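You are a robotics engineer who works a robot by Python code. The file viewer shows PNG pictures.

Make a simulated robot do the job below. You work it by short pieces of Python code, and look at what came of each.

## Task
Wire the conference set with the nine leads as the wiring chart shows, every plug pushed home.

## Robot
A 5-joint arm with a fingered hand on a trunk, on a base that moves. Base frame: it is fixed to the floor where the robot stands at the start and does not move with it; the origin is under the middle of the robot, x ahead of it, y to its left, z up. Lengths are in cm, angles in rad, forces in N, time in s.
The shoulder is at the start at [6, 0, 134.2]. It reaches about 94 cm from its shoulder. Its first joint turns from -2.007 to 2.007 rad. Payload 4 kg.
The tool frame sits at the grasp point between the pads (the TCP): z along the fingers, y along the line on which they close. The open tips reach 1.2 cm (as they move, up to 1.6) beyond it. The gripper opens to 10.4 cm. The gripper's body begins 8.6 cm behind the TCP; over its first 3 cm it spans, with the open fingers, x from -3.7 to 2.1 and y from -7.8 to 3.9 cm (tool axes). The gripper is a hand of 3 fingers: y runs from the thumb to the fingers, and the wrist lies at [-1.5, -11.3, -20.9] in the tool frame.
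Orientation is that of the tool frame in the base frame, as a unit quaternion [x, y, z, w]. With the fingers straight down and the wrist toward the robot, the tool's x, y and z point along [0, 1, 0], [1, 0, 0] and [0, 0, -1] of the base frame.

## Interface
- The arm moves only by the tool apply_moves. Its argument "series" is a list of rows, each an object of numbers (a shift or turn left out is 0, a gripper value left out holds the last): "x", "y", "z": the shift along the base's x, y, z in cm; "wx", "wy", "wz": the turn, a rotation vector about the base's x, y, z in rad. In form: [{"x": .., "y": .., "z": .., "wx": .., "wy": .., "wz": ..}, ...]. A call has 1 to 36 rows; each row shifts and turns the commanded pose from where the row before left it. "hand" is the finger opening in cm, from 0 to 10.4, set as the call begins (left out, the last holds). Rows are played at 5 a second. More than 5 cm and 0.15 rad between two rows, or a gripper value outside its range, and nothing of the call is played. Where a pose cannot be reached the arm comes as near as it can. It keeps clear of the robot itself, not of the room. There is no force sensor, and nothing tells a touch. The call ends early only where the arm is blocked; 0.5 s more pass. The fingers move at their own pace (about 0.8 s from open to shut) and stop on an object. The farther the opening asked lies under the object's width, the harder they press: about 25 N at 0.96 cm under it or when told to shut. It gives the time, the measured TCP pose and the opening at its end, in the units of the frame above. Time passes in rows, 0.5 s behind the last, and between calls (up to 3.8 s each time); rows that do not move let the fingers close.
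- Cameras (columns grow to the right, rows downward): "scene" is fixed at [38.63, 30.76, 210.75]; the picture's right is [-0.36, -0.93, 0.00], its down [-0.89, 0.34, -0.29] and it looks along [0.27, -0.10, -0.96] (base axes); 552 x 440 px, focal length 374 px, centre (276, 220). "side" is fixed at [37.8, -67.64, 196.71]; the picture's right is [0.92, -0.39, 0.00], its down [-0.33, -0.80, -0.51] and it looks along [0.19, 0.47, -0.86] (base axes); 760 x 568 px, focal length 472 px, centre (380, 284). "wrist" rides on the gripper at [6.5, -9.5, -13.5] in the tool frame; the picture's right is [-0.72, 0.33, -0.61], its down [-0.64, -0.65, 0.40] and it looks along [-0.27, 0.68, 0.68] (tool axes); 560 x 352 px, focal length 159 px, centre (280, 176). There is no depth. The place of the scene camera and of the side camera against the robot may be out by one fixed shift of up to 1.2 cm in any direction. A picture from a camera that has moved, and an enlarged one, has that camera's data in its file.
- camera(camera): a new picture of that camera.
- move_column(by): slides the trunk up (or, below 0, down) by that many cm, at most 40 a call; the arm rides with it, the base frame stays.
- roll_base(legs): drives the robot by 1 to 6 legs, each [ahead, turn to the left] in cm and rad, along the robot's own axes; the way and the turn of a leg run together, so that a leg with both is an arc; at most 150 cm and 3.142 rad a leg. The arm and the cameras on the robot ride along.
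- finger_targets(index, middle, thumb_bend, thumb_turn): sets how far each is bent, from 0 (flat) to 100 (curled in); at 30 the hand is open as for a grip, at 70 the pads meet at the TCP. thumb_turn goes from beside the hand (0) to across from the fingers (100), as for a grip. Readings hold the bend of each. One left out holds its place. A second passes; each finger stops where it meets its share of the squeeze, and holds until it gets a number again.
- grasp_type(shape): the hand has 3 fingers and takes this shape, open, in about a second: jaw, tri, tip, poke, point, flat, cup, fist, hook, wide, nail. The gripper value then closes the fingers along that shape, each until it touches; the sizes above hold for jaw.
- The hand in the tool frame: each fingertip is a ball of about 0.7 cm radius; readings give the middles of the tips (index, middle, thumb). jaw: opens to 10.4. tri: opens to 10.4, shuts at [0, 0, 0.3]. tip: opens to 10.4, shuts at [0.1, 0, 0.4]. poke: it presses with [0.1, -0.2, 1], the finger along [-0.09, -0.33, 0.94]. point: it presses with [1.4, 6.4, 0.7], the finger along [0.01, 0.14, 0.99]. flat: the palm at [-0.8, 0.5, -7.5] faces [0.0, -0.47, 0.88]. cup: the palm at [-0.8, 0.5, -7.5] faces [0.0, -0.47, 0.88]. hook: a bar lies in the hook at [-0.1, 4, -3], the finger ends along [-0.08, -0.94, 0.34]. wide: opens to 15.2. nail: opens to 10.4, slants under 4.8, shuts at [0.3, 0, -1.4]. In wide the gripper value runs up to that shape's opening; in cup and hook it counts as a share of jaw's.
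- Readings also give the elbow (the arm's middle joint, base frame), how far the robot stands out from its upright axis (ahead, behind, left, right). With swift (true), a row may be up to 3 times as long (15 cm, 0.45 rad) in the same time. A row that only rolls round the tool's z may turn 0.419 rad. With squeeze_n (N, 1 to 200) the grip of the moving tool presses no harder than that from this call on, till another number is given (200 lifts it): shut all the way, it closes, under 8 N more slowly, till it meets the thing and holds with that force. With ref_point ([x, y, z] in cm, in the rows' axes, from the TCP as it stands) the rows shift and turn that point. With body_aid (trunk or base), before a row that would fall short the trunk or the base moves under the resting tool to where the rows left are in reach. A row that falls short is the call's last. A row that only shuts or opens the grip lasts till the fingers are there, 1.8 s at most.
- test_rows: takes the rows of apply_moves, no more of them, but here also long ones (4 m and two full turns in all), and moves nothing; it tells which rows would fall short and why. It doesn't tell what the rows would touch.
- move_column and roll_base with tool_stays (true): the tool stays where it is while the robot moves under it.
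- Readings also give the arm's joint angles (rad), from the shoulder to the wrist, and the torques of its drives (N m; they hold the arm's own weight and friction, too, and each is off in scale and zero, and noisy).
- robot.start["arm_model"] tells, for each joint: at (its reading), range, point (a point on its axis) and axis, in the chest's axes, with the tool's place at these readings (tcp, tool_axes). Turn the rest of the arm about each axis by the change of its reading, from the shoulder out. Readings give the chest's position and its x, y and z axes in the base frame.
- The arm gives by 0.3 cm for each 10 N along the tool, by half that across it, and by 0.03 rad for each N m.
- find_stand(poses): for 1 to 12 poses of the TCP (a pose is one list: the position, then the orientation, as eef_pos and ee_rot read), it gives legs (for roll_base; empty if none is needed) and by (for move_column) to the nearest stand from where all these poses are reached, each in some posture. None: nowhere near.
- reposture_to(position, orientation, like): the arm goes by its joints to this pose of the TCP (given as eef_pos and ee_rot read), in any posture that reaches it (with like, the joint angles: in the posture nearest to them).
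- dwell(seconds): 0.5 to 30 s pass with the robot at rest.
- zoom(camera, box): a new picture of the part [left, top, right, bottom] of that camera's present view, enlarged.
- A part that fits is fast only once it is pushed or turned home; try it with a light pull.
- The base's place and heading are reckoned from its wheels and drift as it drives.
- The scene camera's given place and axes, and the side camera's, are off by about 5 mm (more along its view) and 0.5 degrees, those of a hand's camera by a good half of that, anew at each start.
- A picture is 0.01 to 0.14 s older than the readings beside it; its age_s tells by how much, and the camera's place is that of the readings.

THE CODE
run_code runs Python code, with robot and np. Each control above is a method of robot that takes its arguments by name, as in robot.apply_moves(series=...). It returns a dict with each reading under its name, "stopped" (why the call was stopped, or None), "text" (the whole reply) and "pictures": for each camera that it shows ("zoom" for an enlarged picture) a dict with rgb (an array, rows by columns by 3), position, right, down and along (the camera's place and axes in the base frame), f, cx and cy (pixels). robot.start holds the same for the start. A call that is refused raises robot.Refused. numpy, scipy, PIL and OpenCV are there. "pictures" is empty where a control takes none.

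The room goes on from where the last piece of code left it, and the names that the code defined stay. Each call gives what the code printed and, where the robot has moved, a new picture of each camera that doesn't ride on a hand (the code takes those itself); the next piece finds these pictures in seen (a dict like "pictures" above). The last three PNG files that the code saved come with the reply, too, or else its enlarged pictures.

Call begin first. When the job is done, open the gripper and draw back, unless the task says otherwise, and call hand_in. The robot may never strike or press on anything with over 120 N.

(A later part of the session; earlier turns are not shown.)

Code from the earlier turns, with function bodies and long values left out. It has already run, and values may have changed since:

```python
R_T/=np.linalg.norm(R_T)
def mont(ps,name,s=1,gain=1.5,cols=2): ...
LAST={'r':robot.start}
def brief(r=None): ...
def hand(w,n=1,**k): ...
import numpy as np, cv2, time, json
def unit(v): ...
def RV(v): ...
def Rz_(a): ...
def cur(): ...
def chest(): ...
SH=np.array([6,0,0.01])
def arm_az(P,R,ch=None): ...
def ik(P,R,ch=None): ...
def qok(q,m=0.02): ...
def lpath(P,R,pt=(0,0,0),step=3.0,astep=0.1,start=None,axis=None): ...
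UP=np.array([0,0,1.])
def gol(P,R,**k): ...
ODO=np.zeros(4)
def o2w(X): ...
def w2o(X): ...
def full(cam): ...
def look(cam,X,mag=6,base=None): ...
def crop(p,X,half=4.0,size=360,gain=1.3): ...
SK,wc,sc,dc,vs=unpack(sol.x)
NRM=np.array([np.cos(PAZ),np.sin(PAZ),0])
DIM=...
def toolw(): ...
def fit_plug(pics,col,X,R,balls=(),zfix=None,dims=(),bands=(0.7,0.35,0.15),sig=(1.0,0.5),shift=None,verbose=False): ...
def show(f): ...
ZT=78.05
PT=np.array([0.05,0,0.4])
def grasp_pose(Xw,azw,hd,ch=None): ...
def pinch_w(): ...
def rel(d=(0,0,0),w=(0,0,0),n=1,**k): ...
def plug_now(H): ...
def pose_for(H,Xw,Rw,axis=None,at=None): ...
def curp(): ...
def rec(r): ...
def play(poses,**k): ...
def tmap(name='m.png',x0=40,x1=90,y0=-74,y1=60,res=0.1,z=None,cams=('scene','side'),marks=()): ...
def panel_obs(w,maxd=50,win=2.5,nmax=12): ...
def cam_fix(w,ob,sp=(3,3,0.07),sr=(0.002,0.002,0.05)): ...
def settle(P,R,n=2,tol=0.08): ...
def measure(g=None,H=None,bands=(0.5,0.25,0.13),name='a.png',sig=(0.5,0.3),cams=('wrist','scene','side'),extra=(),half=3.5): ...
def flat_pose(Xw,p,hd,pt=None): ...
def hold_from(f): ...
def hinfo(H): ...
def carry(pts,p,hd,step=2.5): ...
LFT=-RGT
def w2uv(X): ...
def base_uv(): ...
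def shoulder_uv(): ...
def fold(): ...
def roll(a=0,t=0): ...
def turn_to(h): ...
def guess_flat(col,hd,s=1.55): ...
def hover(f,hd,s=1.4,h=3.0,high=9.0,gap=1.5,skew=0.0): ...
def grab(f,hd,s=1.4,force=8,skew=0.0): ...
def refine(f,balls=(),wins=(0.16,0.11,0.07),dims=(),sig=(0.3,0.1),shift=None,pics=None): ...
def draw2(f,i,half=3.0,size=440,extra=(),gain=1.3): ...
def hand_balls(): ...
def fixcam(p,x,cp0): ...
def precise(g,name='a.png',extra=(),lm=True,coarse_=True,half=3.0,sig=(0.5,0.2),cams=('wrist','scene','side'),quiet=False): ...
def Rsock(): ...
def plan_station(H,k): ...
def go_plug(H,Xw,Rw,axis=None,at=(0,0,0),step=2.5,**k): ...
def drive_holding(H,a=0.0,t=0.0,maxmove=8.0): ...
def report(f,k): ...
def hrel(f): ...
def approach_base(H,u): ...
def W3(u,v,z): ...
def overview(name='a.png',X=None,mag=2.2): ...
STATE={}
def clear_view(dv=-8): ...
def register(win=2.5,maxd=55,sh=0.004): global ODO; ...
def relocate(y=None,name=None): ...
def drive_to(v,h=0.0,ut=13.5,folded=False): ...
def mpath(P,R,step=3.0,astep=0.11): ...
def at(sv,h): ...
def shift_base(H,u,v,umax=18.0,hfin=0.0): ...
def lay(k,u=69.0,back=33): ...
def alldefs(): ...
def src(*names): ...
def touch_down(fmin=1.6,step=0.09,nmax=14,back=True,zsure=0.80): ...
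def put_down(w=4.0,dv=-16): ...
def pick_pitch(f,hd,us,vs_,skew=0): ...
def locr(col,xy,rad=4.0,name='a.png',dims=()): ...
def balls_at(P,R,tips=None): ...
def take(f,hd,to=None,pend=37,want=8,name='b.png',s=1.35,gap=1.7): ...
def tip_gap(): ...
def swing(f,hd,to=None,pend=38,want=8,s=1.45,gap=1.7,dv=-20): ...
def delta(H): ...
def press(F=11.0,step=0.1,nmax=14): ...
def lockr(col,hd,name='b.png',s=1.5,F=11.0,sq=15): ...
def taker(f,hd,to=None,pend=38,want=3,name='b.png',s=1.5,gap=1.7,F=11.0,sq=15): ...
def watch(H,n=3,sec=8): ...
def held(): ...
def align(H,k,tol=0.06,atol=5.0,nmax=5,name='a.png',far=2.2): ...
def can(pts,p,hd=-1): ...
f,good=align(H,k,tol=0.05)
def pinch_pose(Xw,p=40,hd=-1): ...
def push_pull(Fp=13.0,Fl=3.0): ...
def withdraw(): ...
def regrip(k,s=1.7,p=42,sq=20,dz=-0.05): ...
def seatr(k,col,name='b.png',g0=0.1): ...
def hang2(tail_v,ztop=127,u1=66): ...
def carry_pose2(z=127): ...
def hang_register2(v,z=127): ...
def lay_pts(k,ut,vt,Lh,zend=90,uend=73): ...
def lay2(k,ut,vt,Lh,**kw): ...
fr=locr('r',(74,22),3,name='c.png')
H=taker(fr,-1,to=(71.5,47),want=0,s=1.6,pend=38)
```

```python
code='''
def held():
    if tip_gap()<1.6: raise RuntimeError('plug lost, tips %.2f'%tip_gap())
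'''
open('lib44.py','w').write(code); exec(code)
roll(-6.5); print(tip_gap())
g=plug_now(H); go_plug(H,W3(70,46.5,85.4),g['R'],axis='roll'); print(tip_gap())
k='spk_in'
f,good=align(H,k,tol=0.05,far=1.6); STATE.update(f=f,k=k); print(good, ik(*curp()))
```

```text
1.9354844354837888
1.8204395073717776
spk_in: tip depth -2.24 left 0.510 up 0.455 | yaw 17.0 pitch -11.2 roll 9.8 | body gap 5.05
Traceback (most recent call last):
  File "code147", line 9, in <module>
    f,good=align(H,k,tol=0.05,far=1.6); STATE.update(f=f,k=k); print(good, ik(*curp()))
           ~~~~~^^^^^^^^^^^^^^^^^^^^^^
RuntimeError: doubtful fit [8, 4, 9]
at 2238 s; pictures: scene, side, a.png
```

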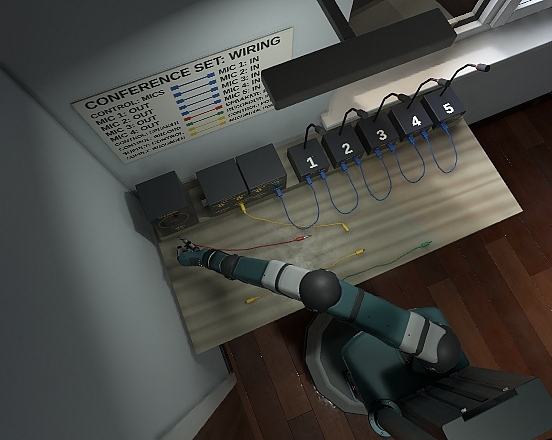

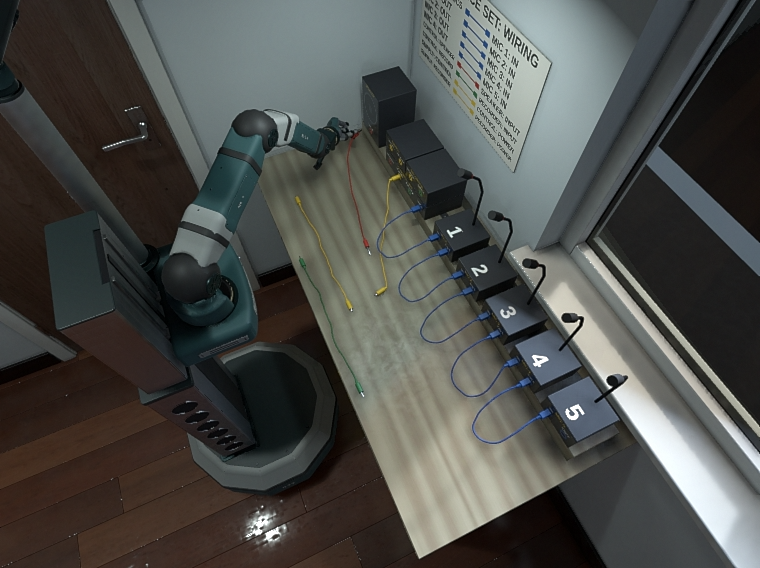

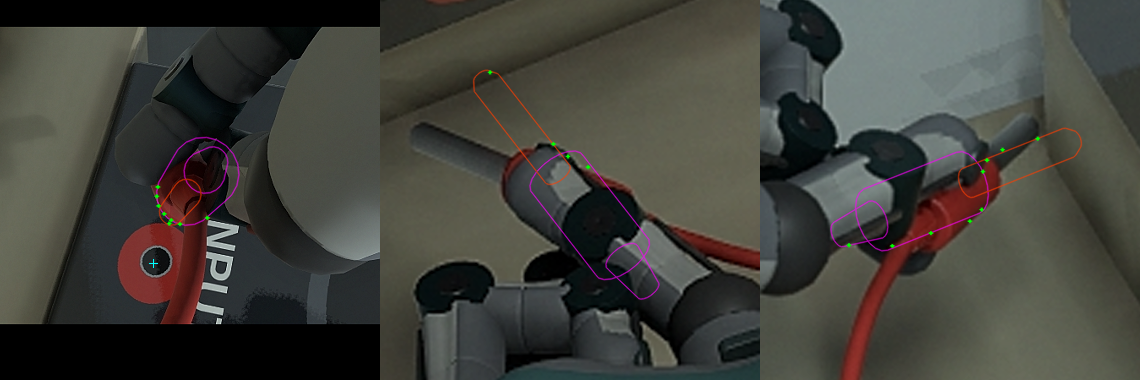

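```python
brief()
gol(*flat_pose(W3(73,46,84),np.radians(38),-1)[:2],step=1.5); brief()
carry([W3(71,45,80)],np.radians(38),-1,step=1.0); brief()
Xs=pinch_w(); put_down(dv=-22)
tmap('m.png',x0=42,x1=92,y0=-20,y1=58,res=0.08,cams=('scene',))
print({k_:v_ for k_,v_ in LAST['r'].items() if k_ not in('pictures','text')}); print(LAST['r']['text'])
```

```text
t 2237.5 pos [77.47, 48.14, 85.94] w 0.0 bend [74.0, 100.0, 72.0, 100.0] tips [[0.42, -0.65, 0.01], [-0.99, -0.22, -5.94], [-1.44, 0.05, -0.23]] stop None
t 2239.8 pos [71.59, 47.29, 84.25] w 0.0 bend [74.0, 100.0, 71.0, 100.0] tips [[0.38, -0.72, -0.07], [-0.99, -0.22, -5.94], [-1.44, 0.05, -0.23]] stop None
t 2241.6 pos [69.65, 46.4, 80.36] w 0.0 bend [74.0, 100.0, 71.0, 100.0] tips [[0.38, -0.72, -0.07], [-0.99, -0.22, -5.94], [-1.47, -0.05, -0.26]] stop None
{'stopped': None, 'time_s': 2256.5, 'eef_pos': [53.38, -26.39, 101.08], 'ee_rot': [0.936, 0.254, -0.03, -0.242], 'grip_width': 4.12, 'shape': 'tip', 'bend': [54.0, 93.0, 55.0, 100.0], 'fingertips': [[0.01, 2.71, 0.4], [-0.92, -0.36, -4.77], [-0.03, -2.82, 0.28]], 'joint angles': [0.674, 0.138, 0.0, 2.152, 0.0, 0.681, 0.403], 'joint torques': [0.29, -10.06, 0.54, -5.46, -0.03, -0.28, 0.0], 'elbow': [27.31, -9.83, 145.36], "joints allow a turn about the tool's z of": [0.0, 0.0], 'trunk travel left (down, up)': [-63.5, 35.5], 'robot x, y, heading': [15.23, -4.56, 0.01], 'stands out': [43.4, 28.6, 32.6, 32.6], 'chest position': [14.89, -4.79, 112.23], 'chest axes': [[0.9999, 0.014, 0.0], [-0.014, 0.9999, 0.0001], [0.0, -0.0001, 1.0]]}
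time_s: 2256.5
eef_pos: [53.38, -26.39, 101.08]
ee_rot: [0.936, 0.254, -0.03, -0.242]
grip_width: 4.12
shape: tip
bend: [54.0, 93.0, 55.0, 100.0]
fingertips: [[0.01, 2.71, 0.4], [-0.92, -0.36, -4.77], [-0.03, -2.82, 0.28]]
joint angles: [0.674, 0.138, 0.0, 2.152, 0.0, 0.681, 0.403]
joint torques: [0.29, -10.06, 0.54, -5.46, -0.03, -0.28, 0.0]
elbow: [27.31, -9.83, 145.36]
joints allow a turn about the tool's z of: [0.0, 0.0]
trunk travel left (down, up): [-63.5, 35.5]
robot x, y, heading: [15.23, -4.56, 0.01]
stands out: [43.4, 28.6, 32.6, 32.6]
chest position: [14.89, -4.79, 112.23]
chest axes: [[0.9999, 0.014, 0.0], [-0.014, 0.9999, 0.0001], [0.0, -0.0001, 1.0]]
at 2257 s; pictures: scene, side, m.png
```

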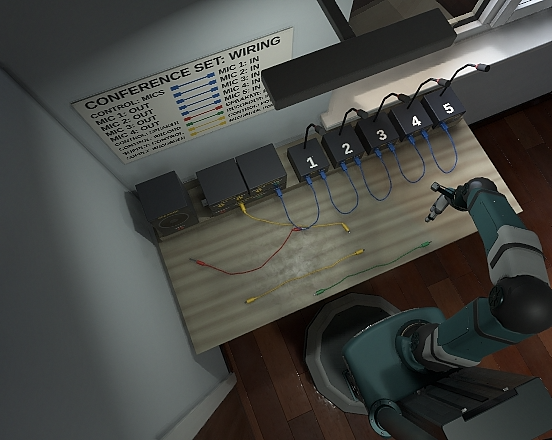

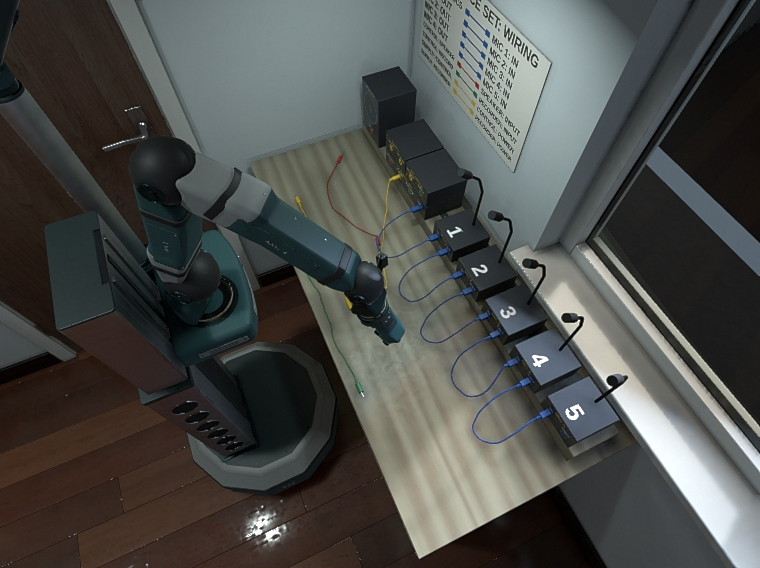

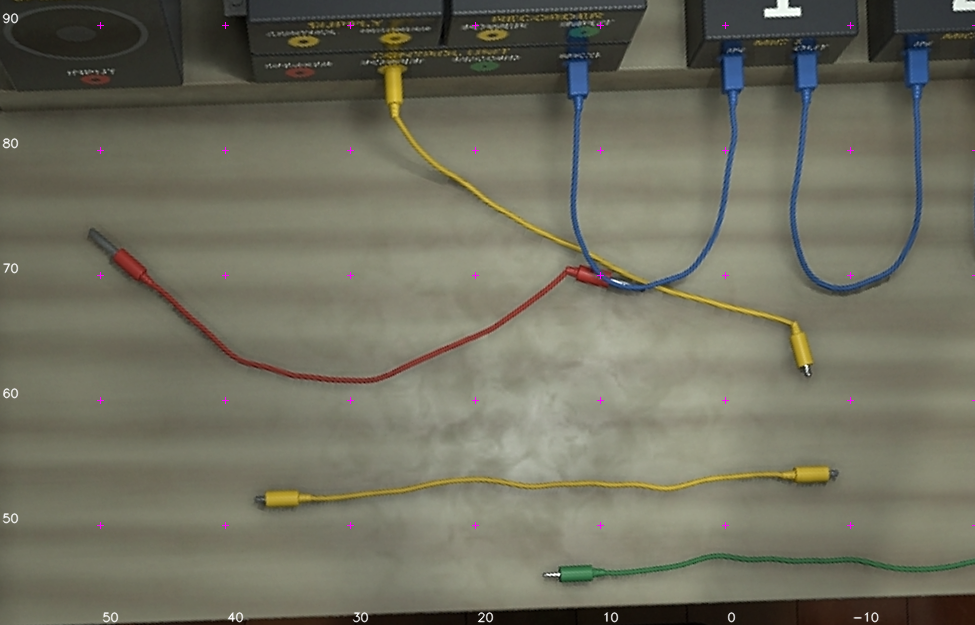

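```python
code='''
def rake(pts,p=50,w=0.9,hd=-1,dv=None):
    """slide the fingertips along the table through world points pts"""
    hand(w,squeeze_n=5); pr=np.radians(p); x,y=pts[0]
    Pc,Rc=cur()
    if Pc[2]<ZT+7: rel([0,0,ZT+7-Pc[2]],n=3)
    play(mpath(*flat_pose(np.array([x,y,ZT+8]),pr,hd)[:2]))
    P,R,az=flat_pose(np.array([x,y,ZT+1.2]),pr,hd); gol(P,R,step=1.0); settle(P,R,1)
    touch_down(); z=pinch_w()[2]
    carry([np.array([q[0],q[1],z]) for q in pts[1:]],pr,hd,step=0.6)
    rel([0,0,7],n=4)
    if dv is not None: rel([0,0,4],n=2); clear_view(dv)
'''
open('lib45.py','w').write(code); exec(code)
relocate(15)
rake([(68.5,19.5),(61,21)])
rake([(66.8,38.5),(64,43),(61.5,47)],dv=-22)
tmap('m.png',x0=42,x1=92,y0=-20,y1=58,res=0.08,cams=('scene',))
```

```text
1 0.98 [-0.1 -0.3]; 2 0.99 [-0.1 -0.3]; 3 0.92 [-0.1 -0.4]; coarse -0.0
register 12/12 shift [-0.02  0.23 -0.01] rot [ 0.    -0.    -0.001]
(array([15.343, -5.652]), np.float64(0.0036642759149350113)) [21.343 -5.63 ]
touch 1.11:0.6 1.12:0.2 1.05:1.1 1.03:-0.1 0.79:1.3 0.74:2.7
touch 1.08:0.1 1.10:-0.2 0.82:0.1 0.82:-0.4 0.84:-0.3 0.83:3.4
at 2302 s; pictures: scene, side, m.png
```

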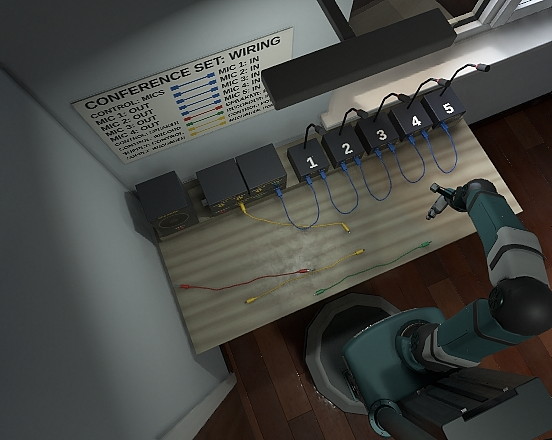

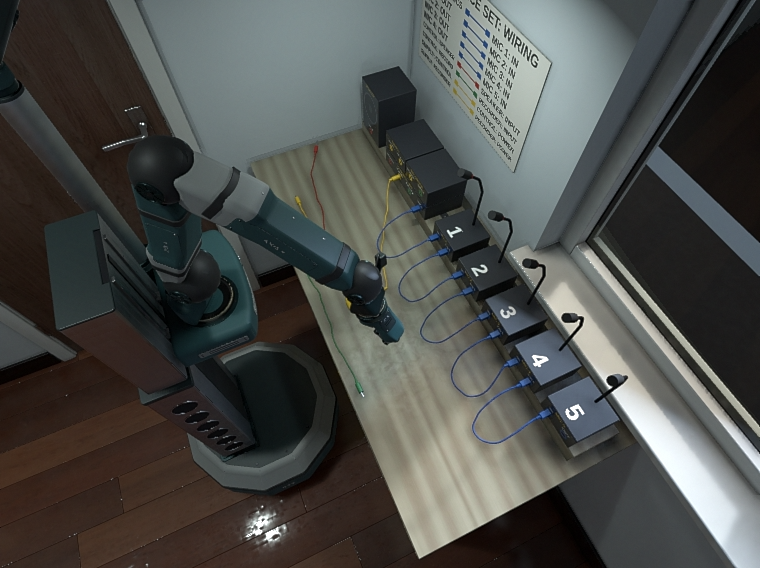

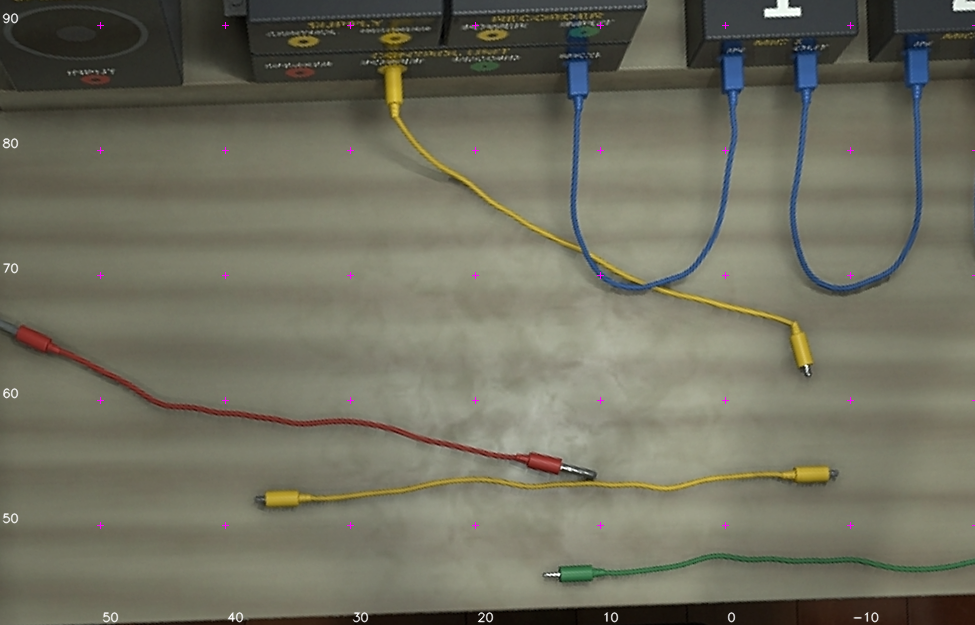

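```python
src('panel_obs','cam_fix','fixcam','register')
drive_to(16,ut=9)
relocate(15); clear_view(-22)
fr=locr('r',(65,55.3),3); print(pick_pitch(fr,1,*shoulder_uv()), w2uv(fr['tip']))
```

```text
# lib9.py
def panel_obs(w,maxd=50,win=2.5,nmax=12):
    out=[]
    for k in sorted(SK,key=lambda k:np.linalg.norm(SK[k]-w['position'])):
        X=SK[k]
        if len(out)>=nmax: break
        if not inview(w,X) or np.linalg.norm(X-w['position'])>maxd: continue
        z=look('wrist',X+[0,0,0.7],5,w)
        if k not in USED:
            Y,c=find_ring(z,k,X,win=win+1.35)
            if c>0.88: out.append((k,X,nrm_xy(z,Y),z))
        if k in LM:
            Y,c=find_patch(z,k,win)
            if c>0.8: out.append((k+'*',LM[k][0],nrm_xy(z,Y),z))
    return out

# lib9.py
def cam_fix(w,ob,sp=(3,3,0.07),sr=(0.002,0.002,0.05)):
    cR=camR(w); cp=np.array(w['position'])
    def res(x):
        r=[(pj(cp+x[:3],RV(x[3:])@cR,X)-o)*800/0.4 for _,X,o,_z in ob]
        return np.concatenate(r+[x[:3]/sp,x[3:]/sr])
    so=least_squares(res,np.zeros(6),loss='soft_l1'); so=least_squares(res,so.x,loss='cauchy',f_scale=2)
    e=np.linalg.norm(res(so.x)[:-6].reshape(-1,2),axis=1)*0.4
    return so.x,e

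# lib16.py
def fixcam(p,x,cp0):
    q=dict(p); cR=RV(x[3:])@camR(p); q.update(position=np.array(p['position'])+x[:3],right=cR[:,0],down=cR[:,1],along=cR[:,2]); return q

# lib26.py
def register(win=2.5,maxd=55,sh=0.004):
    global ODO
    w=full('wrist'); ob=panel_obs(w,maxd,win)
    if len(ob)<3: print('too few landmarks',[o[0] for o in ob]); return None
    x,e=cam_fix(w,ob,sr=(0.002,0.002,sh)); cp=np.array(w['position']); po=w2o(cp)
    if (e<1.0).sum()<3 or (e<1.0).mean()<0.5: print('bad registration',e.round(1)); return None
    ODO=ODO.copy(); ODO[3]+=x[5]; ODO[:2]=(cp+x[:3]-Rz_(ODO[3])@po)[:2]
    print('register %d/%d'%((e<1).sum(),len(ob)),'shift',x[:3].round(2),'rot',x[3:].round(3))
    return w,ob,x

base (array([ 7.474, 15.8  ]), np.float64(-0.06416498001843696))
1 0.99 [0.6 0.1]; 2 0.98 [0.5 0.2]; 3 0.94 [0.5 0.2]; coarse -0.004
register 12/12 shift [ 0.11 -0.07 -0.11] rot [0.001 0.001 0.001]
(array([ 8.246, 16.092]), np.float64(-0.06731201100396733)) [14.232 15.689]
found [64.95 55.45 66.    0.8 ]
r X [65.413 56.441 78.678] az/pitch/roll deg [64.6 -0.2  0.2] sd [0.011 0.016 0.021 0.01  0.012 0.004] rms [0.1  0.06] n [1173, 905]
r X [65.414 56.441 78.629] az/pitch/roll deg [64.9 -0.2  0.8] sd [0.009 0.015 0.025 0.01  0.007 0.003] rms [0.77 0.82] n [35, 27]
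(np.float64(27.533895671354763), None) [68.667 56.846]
at 2322 s; pictures: scene, side, a.png
```

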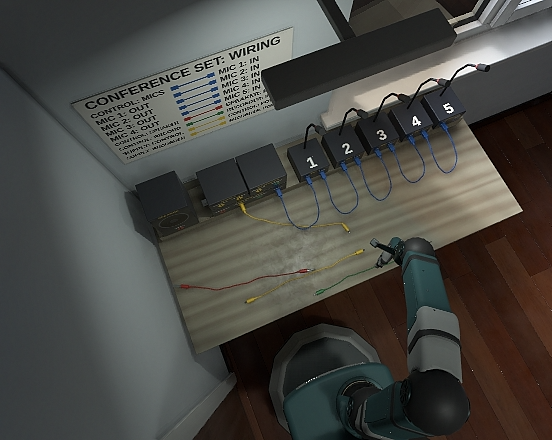

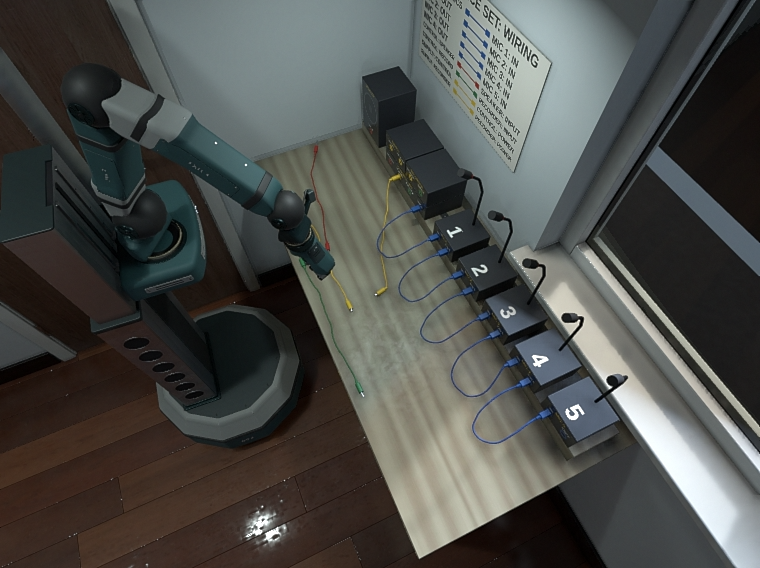

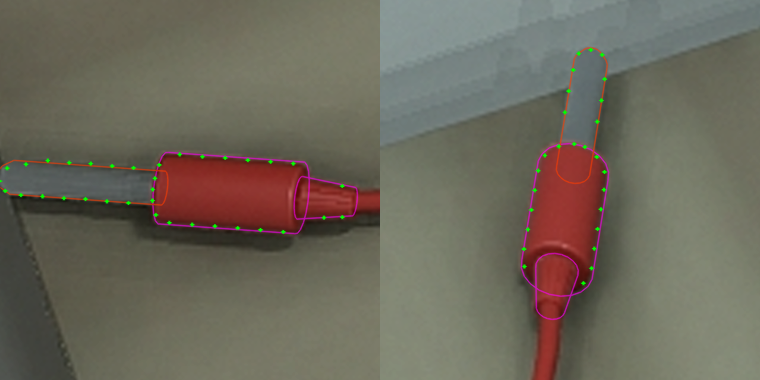

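```python
code='''
def tl(s=''):
    t=np.array(LAST['r']['fingertips']); print(s,'index',t[0],'thumb',t[2],'gap %.2f'%tip_gap(),LAST['r']['bend'])
def reseat(col,hd,name='b.png',s=1.55,F=6.0,sq=12,lift=2.2):
    W=DIM[col]['W']; rel([0,0,0.3]); hand(W+0.45,squeeze_n=sq); rel(n=1); tl('open')
    press(F); tl('down'); hand(0,squeeze_n=sq); rel(n=2); tl('shut')
    g=guess_flat(col,hd,s); rel([0,0,lift],n=4); tl('up'); g['X'][2]=pinch_w()[2]-0.05
    f2=measure(g,name=None); f2=refine(f2,hand_balls()); show(f2); H=hold_from(f2); hinfo(H); print('delta,s',delta(H))
    if name: mont([draw2(f2,i,3.0 if col!='r' else 4.2,380) for i in range(3)],name,1,1,3)
    return H
def skew_for(f,hd,pwant):
    a=f['R'][:,0]; Xp=f['X']-a*1.5; Xp[2]=ZT+1; best=None
    for sk in np.arange(-30,30.1,1.0):
        try: P,R,p=grasp_pose(Xp,np.arctan2(a[1],a[0])+hd*np.radians(sk),hd)
        except ValueError: continue
        if best is None or abs(np.degrees(p)-pwant)<best[0]: best=(abs(np.degrees(p)-pwant),sk,np.degrees(p))
    return best[1:]
def precise(g,name='a.png',extra=(),lm=True,coarse_=True,half=3.0,sig=(0.5,0.2),cams=('wrist','scene','side'),quiet=False):
    w=full('wrist'); pics=[look(c,g['X'],6,w if c=='wrist' else None) for c in cams]; B=hand_balls(); x=None
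    if g['d']['nl']>2 and 'wrist' in cams: pics[0]=look('wrist',g['X']+g['R'][:,0]*0.5,4.5,w)
    if lm and 'wrist' in cams:
        ob=panel_obs(w,42,1.2,7)
        if len(ob)>=1:
            x,e=cam_fix(w,ob,sp=(0.25,0.25,0.15),sr=(0.003,0.003,0.005)); ni=(e<0.8).sum()
            near=any(np.linalg.norm(o[1]-g['X'])<9 and e_<0.8 for o,e_ in zip(ob,e))
            if ni>=4 or (near and ni==len(ob) and np.linalg.norm(x[:3])<0.6): pics[0]=fixcam(pics[0],x,None); pics[0]['sig']=0.025 if ni>=4 else 0.04
            if not quiet: print('lm',[o[0] for o in ob],e.round(1),x.round(3))
    f=dict(g); f.pop('sh',None)
    if coarse_:
        f=fit_plug(pics,g['col'],g['X'],g['R'],balls=B,bands=(0.45,0.2) if coarse_ is True else coarse_,sig=sig,shift=[p.get('sig',0.08) if p['cam']=='wrist' else 0.01 for p in pics])
    f['pics']=pics; f=refine(f,B); f['camfix']=x
    if not quiet: show(f)
    if name: mont([draw2(f,i,half,extra=extra) for i in range(len(pics))],name,1,1,3)
    return f
'''
open('lib46.py','w').write(code); exec(code)
sk,pp=skew_for(fr,1,42); print(sk,pp)
g=hover(fr,1,skew=sk,gap=1.9,s=1.55); 
B=hand_balls(); print('max v',max(c@LFT+r for c,r in B))
grab(g,1,force=6,skew=sk,s=1.55); tl('first')
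H=reseat('r',1)
```

```text
14.0 41.54954318646738
p 41.6 q [-0.621  0.987  0.     1.866  0.    -0.723  1.08 ]
wrist sees it shifted by [-0.225 -0.159 -0.017] n [516] rms [0.02]
max v 54.08443252888537
touch 1.00:0.9 1.01:0.8 0.92:0.2 0.96:2.2 0.94:3.5 0.82:4.2
t 2338.6 pos [64.43, 53.61, 79.12] w 0.44 bend [67.0, 96.0, 65.0, 100.0] tips [[0.08, 0.83, 0.45], [-0.98, -0.32, -5.1], [0.09, -1.48, 0.38]] stop None
first index [0.08 0.83 0.45] thumb [ 0.09 -1.48  0.38] gap 2.31 [67.0, 96.0, 65.0, 100.0]
open index [-0.01  1.63  0.48] thumb [-0.03 -1.65  0.25] gap 3.29 [62.0, 93.0, 64.0, 100.0]
press 0.92:-1.2 0.87:-0.1 0.86:1.0 0.71:0.8 0.76:2.8 0.74:4.6 0.74:6.9
down index [0.12 1.24 0.4 ] thumb [ 0.17 -1.41  0.3 ] gap 2.65 [66.0, 94.0, 64.0, 100.0]
shut index [0.01 1.01 0.28] thumb [ 0.25 -1.15  0.13] gap 2.18 [68.0, 100.0, 66.0, 100.0]
up index [0.12 1.09 0.28] thumb [-0.06 -1.19  0.3 ] gap 2.29 [67.0, 100.0, 66.0, 100.0]
r X [64.983 56.69  79.926] az/pitch/roll deg [77.6 -0.6  0. ] sd [0.031 0.03  0.135 0.01  0.015 0.007] rms [ 0.13  0.14 -1.  ] n [2471, 767, 0]
r X [64.873 56.602 80.348] az/pitch/roll deg [77.6  0.   0.1] sd [0.014 0.018 0.045 0.01  0.007 0.004] rms [0.6  0.34 0.31] n [22, 28, 6]
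in hand: X [0.838 0.036 1.865] p 41.3 skew 1.0 roll -0.0
delta,s (0.43, 1.72)
at 2349 s; pictures: scene, side, b.png
```

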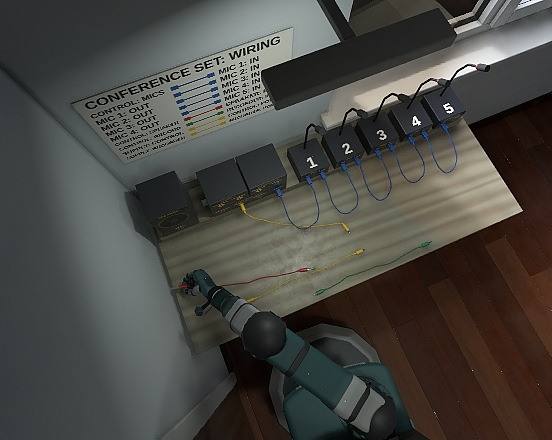

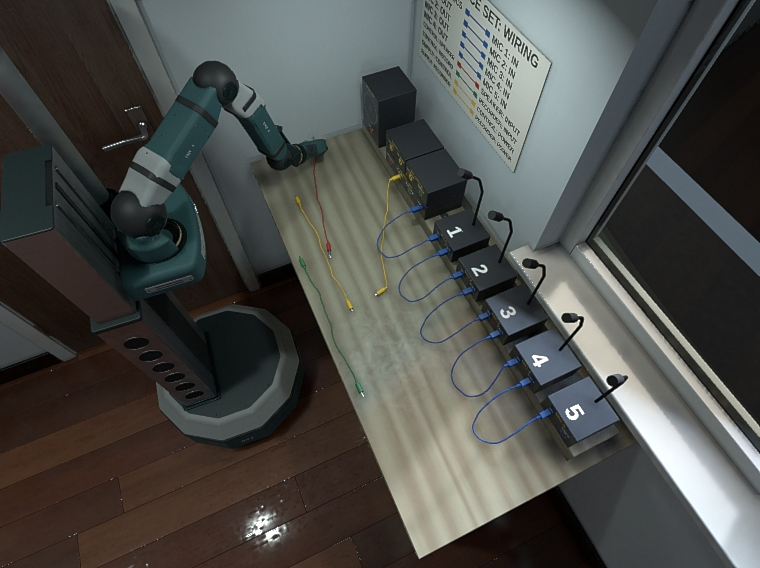

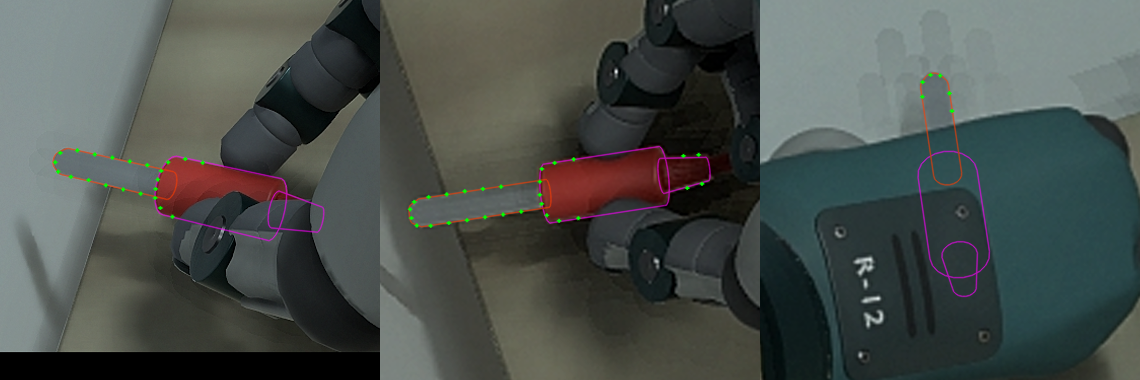

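```python
code='''
def aim(H,Xw,dirw=None):
    """odometry pose that puts the plug's front face at Xw, pointing along dirw, wrist above"""
    d=Rz_(-ODO[3])@(NRM if dirw is None else dirw); X=w2o(Xw); a=H['R'][:,0]; cg=a@R_T; c,A=chest(); S=c+A@SH; ps=np.arctan2(X[1]-S[1],X[0]-S[0])
    def fr_(p,q): q=unit(q-p*(p@q)); return np.c_[p,q,np.cross(p,q)]
    for _ in range(60):
        h=d[0]*np.cos(ps)+d[1]*np.sin(ps); m=np.hypot(h,d[2])
        if abs(cg)>m: raise ValueError('cannot aim from here')
        th=np.arctan2(-d[2],h)+np.arccos(cg/m); r=np.array([np.cos(th)*np.cos(ps),np.cos(th)*np.sin(ps),-np.sin(th)])
        R=fr_(d,r)@fr_(a,R_T).T; P=X-R@H['X']; ps=0.5*ps+0.5*arm_az(P,R)
    return P,R
def clearance(P,R):
    B=balls_at(P,R); return dict(u=round(max(c@NRM+r for c,r in B),1),v=round(max(c@LFT+r for c,r in B),1),z=round(min(c[2]-r for c,r in B),1))
'''
open('lib47.py','w').write(code); exec(code)
for X in (W3(72,46.5,87),SK['spk_in']-NRM*4.6,SK['spk_in']):
    P,R=aim(H,X); q=ik(P,R); print(q,qok(q),clearance(P,R))
print(ik(*curp()))
```

```text
[-0.568  0.815  0.     1.932  0.    -0.374  2.806] True {'u': np.float64(71.1), 'v': np.float64(47.3), 'z': np.float64(83.5)}
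[-0.508  0.966  0.     1.612  0.    -0.177  2.724] True {'u': np.float64(79.3), 'v': np.float64(47.4), 'z': np.float64(82.1)}
[-0.48   1.049  0.     1.412  0.    -0.049  2.686] True {'u': np.float64(83.9), 'v': np.float64(47.5), 'z': np.float64(82.2)}
[-0.622  1.018  0.     1.859  0.    -0.75   1.086]
at 2349 s; pictures: none, as the robot has not moved
```

```python
code='''
def servo(f,k,depth,off=(0,0),axis=None,step=0.6,turn=True):
    Hh=hrel(f); nl=f['d']['nl']; T=SK[k]+NRM*depth+LFT*off[0]+UP*off[1]
    if f['col']=='b':
        Rw=Rsock()
        if f['R'][2,2]<0: Rw=Rw@RV([np.pi,0,0])
        P,R=pose_for(Hh,T,Rw,axis,at=(nl,0,0))
    else:
        dirw=NRM if turn else f['R'][:,0]; P,R=aim(Hh,T-dirw*nl,dirw)
    play(lpath(P,R,pt=Hh['X']+Hh['R'][:,0]*nl,step=step,start=curp(),astep=0.04))
    Pw=o2w(P); Rw=Rz_(ODO[3])@R; X=Pw+Rw@Hh['X']; Rp=Rw@Hh['R']
    return dict(X=X,R=Rp,col=f['col'],d=f['d'],tip=X+Rp[:,0]*nl)
def alignr(H,k,tol=0.06,atol=4.0,nmax=5,name='a.png',far=1.8):
    nl=H['d']['nl']; held(); P,R=aim(H,SK[k]-NRM*(nl+far)); play(lpath(P,R,pt=H['X'],step=2.0))
    def pic(f): mont([draw2(f,i,3.0 if nl<2 else 4.2,380,extra=[SK[k]]) for i in range(len(f['pics']))],name,1,1,3)
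    def meas(g):
        held(); f=precise(g,name=None,quiet=True); d,a=report(f,k); a[2]=0
        if sum(f['n'])<14 or np.linalg.norm(f['X']-g['X'])>0.9 or np.linalg.norm(f['R'][:,0]-g['R'][:,0])>0.25:
            pic(f); STATE['f']=f; raise RuntimeError('doubtful fit %s'%f['n'])
        return f,d,a
    f,d,a=meas(plug_now(H)); good=False
    for i in range(nmax):
        g=servo(f,k,-0.6 if i==0 else -0.35,turn=(i==0 or abs(a).max()>2.0)); f,d,a=meas(g)
        good=i>0 and max(abs(d[1]),abs(d[2]))<(tol if i<2 else tol+0.04) and abs(a).max()<atol
        if good: break
    print('rms',f['rms'],'n',f['n'],'sd',f['sd']); hinfo(hold_from(f)); print('delta',delta(hold_from(f))); tl()
    pic(f); STATE.update(f=f,k=k); return f,good
'''
open('lib48.py','w').write(code); exec(code)
g=plug_now(H); go_plug(H,W3(68,48,86.5),g['R'],axis='roll',step=2.0); tl()
play(mpath(*aim(H,W3(73,46.5,87)))); tl()
f=precise(plug_now(H),name='c.png',half=4.2); H=hold_from(f); hinfo(H); print(delta(H))
k='spk_in'; f,good=alignr(H,k); print(good)
```

```text
index [0.12 1.09 0.28] thumb [ 0.2  -1.24  0.3 ] gap 2.33 [67.0, 100.0, 66.0, 100.0]
 index [0.28 0.5  0.32] thumb [ 0.02 -0.43  0.28] gap 0.97 [69.0, 100.0, 70.0, 100.0]
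lm ['s_ctl', 'c_spk', 'c_spk*', 'spk_in', 'spk_in*'] [0.3 0.1 0.7 0.2 0.1] [ 0.069  0.042 -0.049  0.    -0.001  0.   ]
r X [69.652 48.84  87.468] az/pitch/roll deg [32.3 -9.6 76.6] sd [0.194 0.091 0.216 0.01  0.072 0.074] rms [0.28 0.   1.66] n [2, 1, 1]
in hand: X [-0.004 -0.529  0.215] p 9.7 skew 1.7 roll 1.9
(-0.14, -0.13)
Traceback (most recent call last):
  File "code153", line 33, in <module>
    k='spk_in'; f,good=alignr(H,k); print(good)
                       ~~~~~~^^^^^
RuntimeError: plug lost, tips 0.97
at 2357 s; pictures: scene, side, c.png
```

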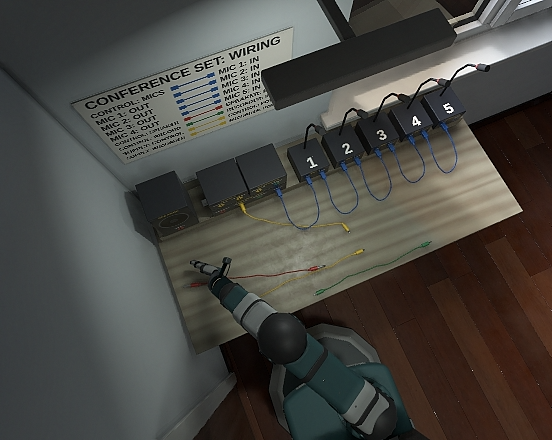

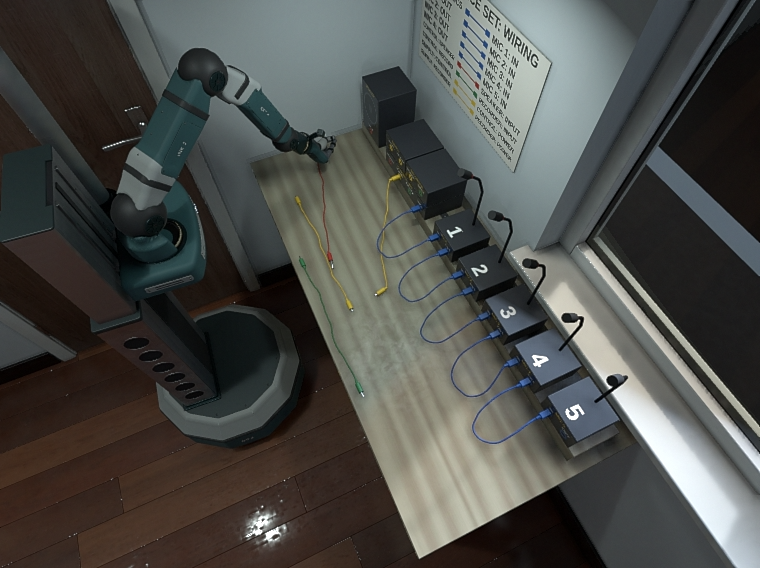

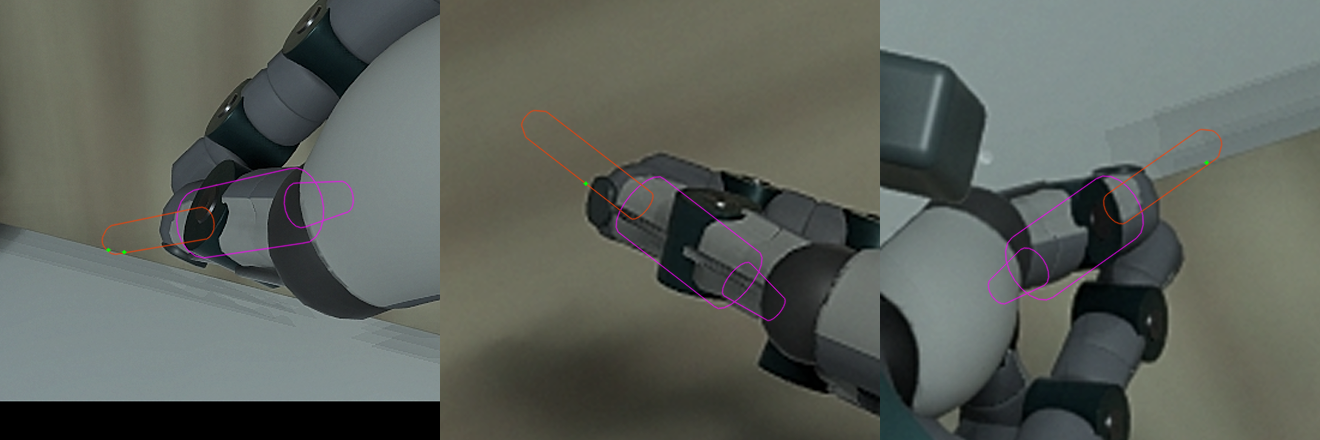

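```python
hand(3,squeeze_n=200)
play(mpath(*flat_pose(W3(62,20,92),np.radians(90),-1)[:2]))
ims=[]
for shape in ('tip','nail'):
    rec(robot.grasp_type(shape=shape))
    for w_ in (2.4,1.2):
        hand(w_,squeeze_n=200); rel(n=1); tl(f'{shape} {w_}')
        Xp=pinch_w()+[0,0,1.5]
        ims+=[crop(look('side',Xp,6),Xp,5,400,1.5),crop(look('wrist',Xp,3),Xp,4,400,1.8)]
mont(ims,'a.png',1,1,4)
```

```text
tip 2.4 index [0.   1.8  0.45] thumb [ 0.01 -2.04  0.29] gap 3.84 [61.0, 93.0, 62.0, 100.0]
tip 1.2 index [0.15 1.42 0.41] thumb [-0.07 -1.42  0.4 ] gap 2.85 [64.0, 93.0, 66.0, 100.0]
nail 2.4 index [ 0.21  1.99 -1.39] thumb [ 0.23 -1.99 -1.51] gap 3.98 [71.0, 93.0, 50.0, 100.0]
nail 1.2 index [ 0.24  1.28 -1.27] thumb [ 0.29 -1.32 -1.46] gap 2.61 [73.0, 93.0, 50.0, 100.0]
at 2374 s; pictures: scene, side, a.png
```

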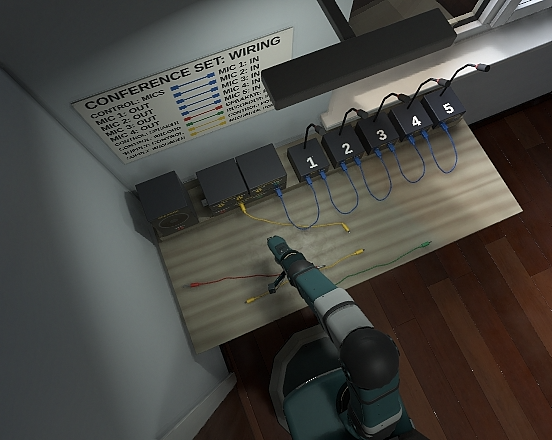

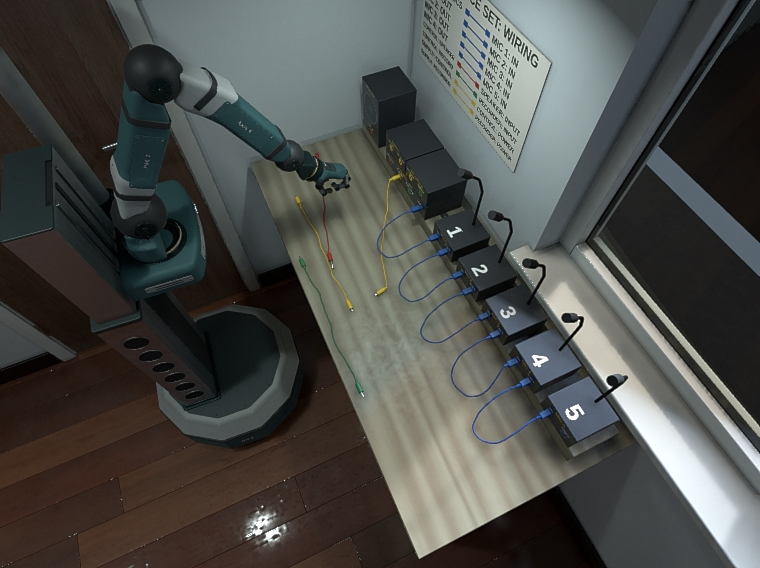

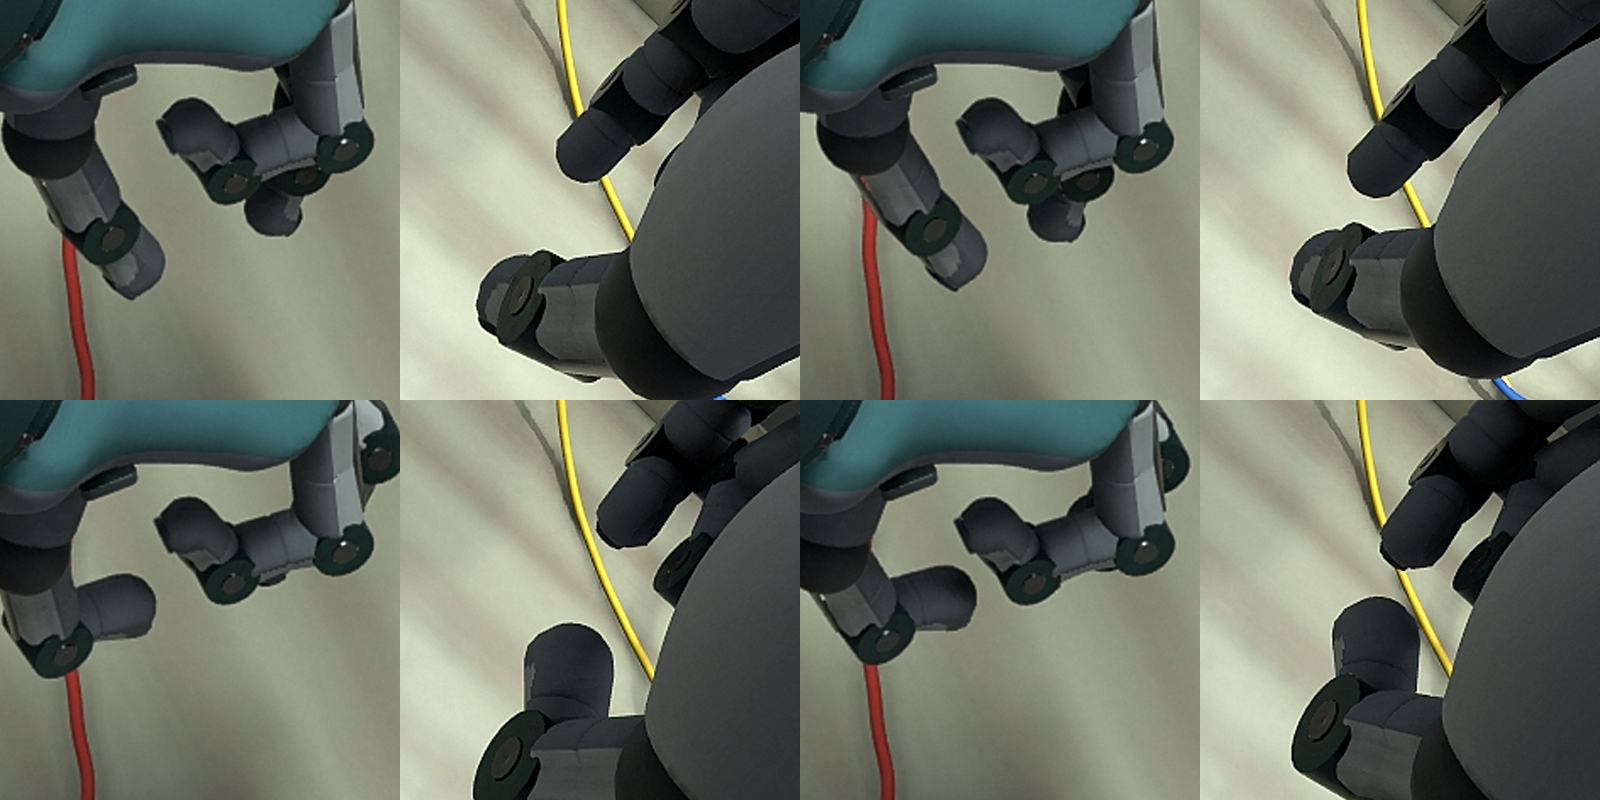

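```python
code='''
PT_TIP=np.array(PT_TIP if 'PT_TIP' in globals() else PT); PT_NAIL=np.array([0.24,0,-1.4])
def shape(s):
    global PT
    if LAST['r']['shape']!=s: rec(robot.grasp_type(shape=s))
    PT=PT_NAIL.copy() if s=='nail' else PT_TIP.copy()
def hand_balls():
    P,R=toolw(); t=np.array(LAST['r']['fingertips'],float); out=[]
    if LAST['r']['shape']=='nail':
        chains=((t[0],[((0,0,0),0.72),((0,1.6,-0.8),0.9),((0,3.3,-2.6),1.0),((0,2.2,-6.2),1.3)]),
                (t[2],[((0,0,0),0.82),((0,-1.9,-0.6),1.05),((0,-2.0,-3.6),1.25),((0.1,-1.4,-6.0),2.2)]))
    else:
        chains=((t[0],[((0,0,0),0.7),((0,1.1,-1.4),0.9),((0,1.95,-3.8),1.0),((0,1.8,-7.9),1.3)]),
                (t[2],[((0,0,0),0.82),((0.1,-0.85,-2.0),1.05),((0.2,-1.6,-5.2),1.25),((0.3,-1.4,-7.8),2.2)]))
    chains+=((t[1],[((0,0,0),0.7),((0,0.9,1.7),0.9),((0,3.6,2.2),1.0),((0,3.3,-2.5),1.2)]),)
    for tip,chain in chains:
        for (a,ra),(b,rb) in zip(chain[:-1],chain[1:]):
            for s in np.linspace(0,1,6): out.append((P+R@(tip+np.array(a)*(1-s)+np.array(b)*s),ra*(1-s)+rb*s))
    for c,r in (((0,-2,-9.5),2.4),((-0.9,2,-8),2.2),((-0.9,0,-10),2.8),((-1.5,-3,-12.5),3.2),((-1.5,-6,-15),3.6),((-1.5,-9,-18),4),((-1.5,-11.3,-21),4.8),((6.5,-10,-14),2.0)):
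        out.append((P+R@np.array(c),r))
    return out
'''
open('lib49.py','w').write(code); exec(code)
print(PT); shape('nail'); print(PT)
import dis
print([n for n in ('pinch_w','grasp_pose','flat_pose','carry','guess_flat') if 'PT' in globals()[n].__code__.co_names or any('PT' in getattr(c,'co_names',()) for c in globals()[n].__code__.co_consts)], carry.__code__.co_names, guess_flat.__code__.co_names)
hand(2.4,squeeze_n=200)
clear_view(-22)
fr=locr('r',(63.3,52),4); print(pick_pitch(fr,1,*shoulder_uv()), skew_for(fr,1,53))
```

```text
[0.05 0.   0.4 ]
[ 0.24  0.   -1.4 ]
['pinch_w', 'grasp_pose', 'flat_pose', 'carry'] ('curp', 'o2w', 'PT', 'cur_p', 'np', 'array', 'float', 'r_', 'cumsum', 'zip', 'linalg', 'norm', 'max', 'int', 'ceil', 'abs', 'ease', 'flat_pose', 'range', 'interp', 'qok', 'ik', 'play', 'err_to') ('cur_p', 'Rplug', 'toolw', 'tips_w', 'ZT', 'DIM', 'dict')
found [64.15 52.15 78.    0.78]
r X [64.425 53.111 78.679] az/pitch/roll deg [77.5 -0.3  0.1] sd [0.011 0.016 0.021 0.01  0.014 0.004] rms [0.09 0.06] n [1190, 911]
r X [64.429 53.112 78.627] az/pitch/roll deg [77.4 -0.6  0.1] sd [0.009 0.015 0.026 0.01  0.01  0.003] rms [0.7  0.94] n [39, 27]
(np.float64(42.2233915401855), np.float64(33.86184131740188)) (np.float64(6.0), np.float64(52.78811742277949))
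at 2378 s; pictures: scene, side, a.png
```

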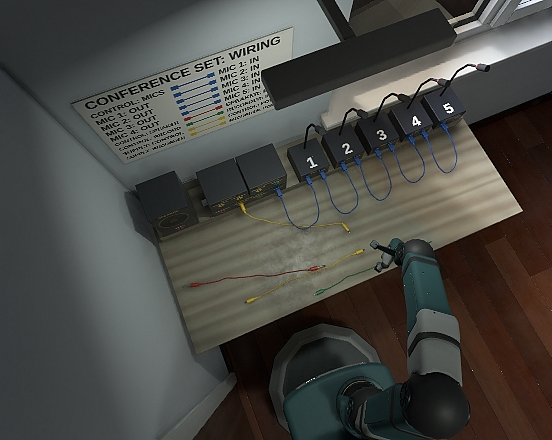

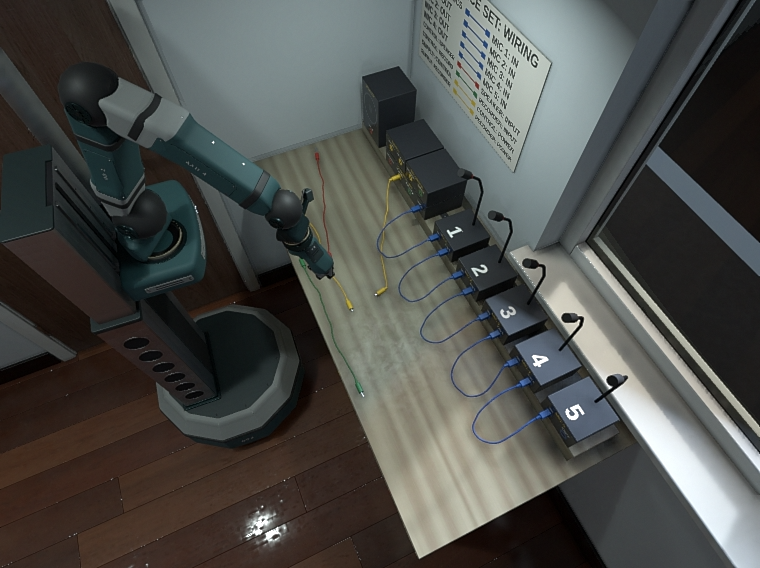

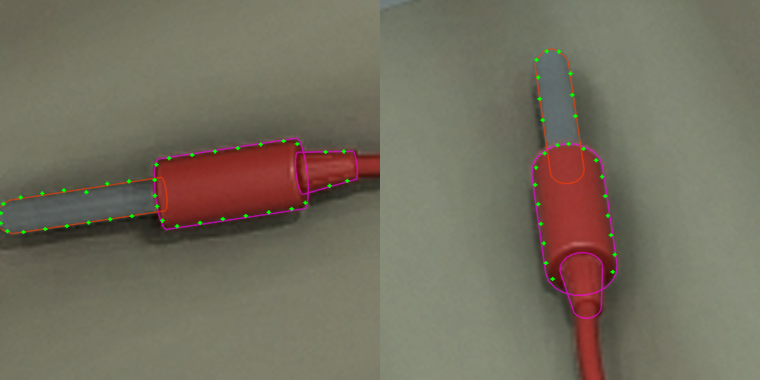

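```python
code='''
def ngrab(f,hd,skew=0.0,s=1.6,gap=1.3,force=5):
    g=hover(f,hd,skew=skew,gap=gap,s=s)
    a=g['R'][:,0]; az=np.arctan2(a[1],a[0])+hd*np.radians(skew); Xp=g['X']-a*s; Xp[2]=ZT+1.4
    P,R,p=grasp_pose(Xp,az,hd); gol(P,R,step=0.8); settle(P,R,1)
    touch_down(fmin=2.5,back=False,zsure=1.0); tl('down')
    hand(0,squeeze_n=force); rel(n=3); tl('shut')
def nlift(col,hd,s=1.6,name='b.png',lift=2.2):
    g=guess_flat(col,hd,s); rel([0,0,lift],n=3); tl('up'); g['X'][2]=pinch_w()[2]
    f2=measure(g,name=None); f2=refine(f2,hand_balls()); show(f2); H=hold_from(f2); hinfo(H); print('delta,s',delta(H))
    if name: mont([draw2(f2,i,3.0 if col!='r' else 4.2,380,gain=1.7) for i in range(3)],name,1,1,3)
    return H
'''
open('lib50.py','w').write(code); exec(code)
ngrab(fr,1,skew=6)
H=nlift('r',1)
Xp=pinch_w(); mont([crop(look(c,Xp,6),Xp,2.5,600,2.0) for c in ('wrist','scene')],'a.png',1,1,2)
```

```text
p 52.9 q [-0.593  0.95   0.     1.873  0.    -0.562  0.899]
wrist sees it shifted by [-0.11  -0.191 -0.009] n [1234] rms [0.14]
touch 1.24:0.4 1.28:0.5 1.12:0.4 1.08:0.1 0.91:0.2 0.83:-0.7 0.79:0.1 0.81:2.7
down index [ 0.16  2.06 -1.43] thumb [ 0.35 -2.15 -1.44] gap 4.21 [71.0, 93.0, 50.0, 100.0]
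shut index [ 0.33  0.99 -1.45] thumb [ 0.35 -1.47 -1.54] gap 2.46 [74.0, 97.0, 50.0, 100.0]
up index [ 0.33  0.99 -1.45] thumb [ 0.35 -1.47 -1.54] gap 2.46 [74.0, 97.0, 50.0, 100.0]
r X [64.491 53.256 80.416] az/pitch/roll deg [76.2 -0.2 -0.3] sd [0.03  0.029 0.132 0.01  0.025 0.01 ] rms [ 0.08  0.26 -1.  ] n [2794, 725, 0]
r X [64.441 53.22  80.517] az/pitch/roll deg [77.3  0.8 -0.3] sd [0.026 0.024 0.112 0.01  0.009 0.005] rms [ 0.19  0.35 -1.  ] n [21, 25, 0]
in hand: X [ 1.404  0.169 -0.075] p 53.9 skew 6.1 roll -0.5
delta,s (0.52, 1.73)
at 2396 s; pictures: scene, side, b.png, a.png
```

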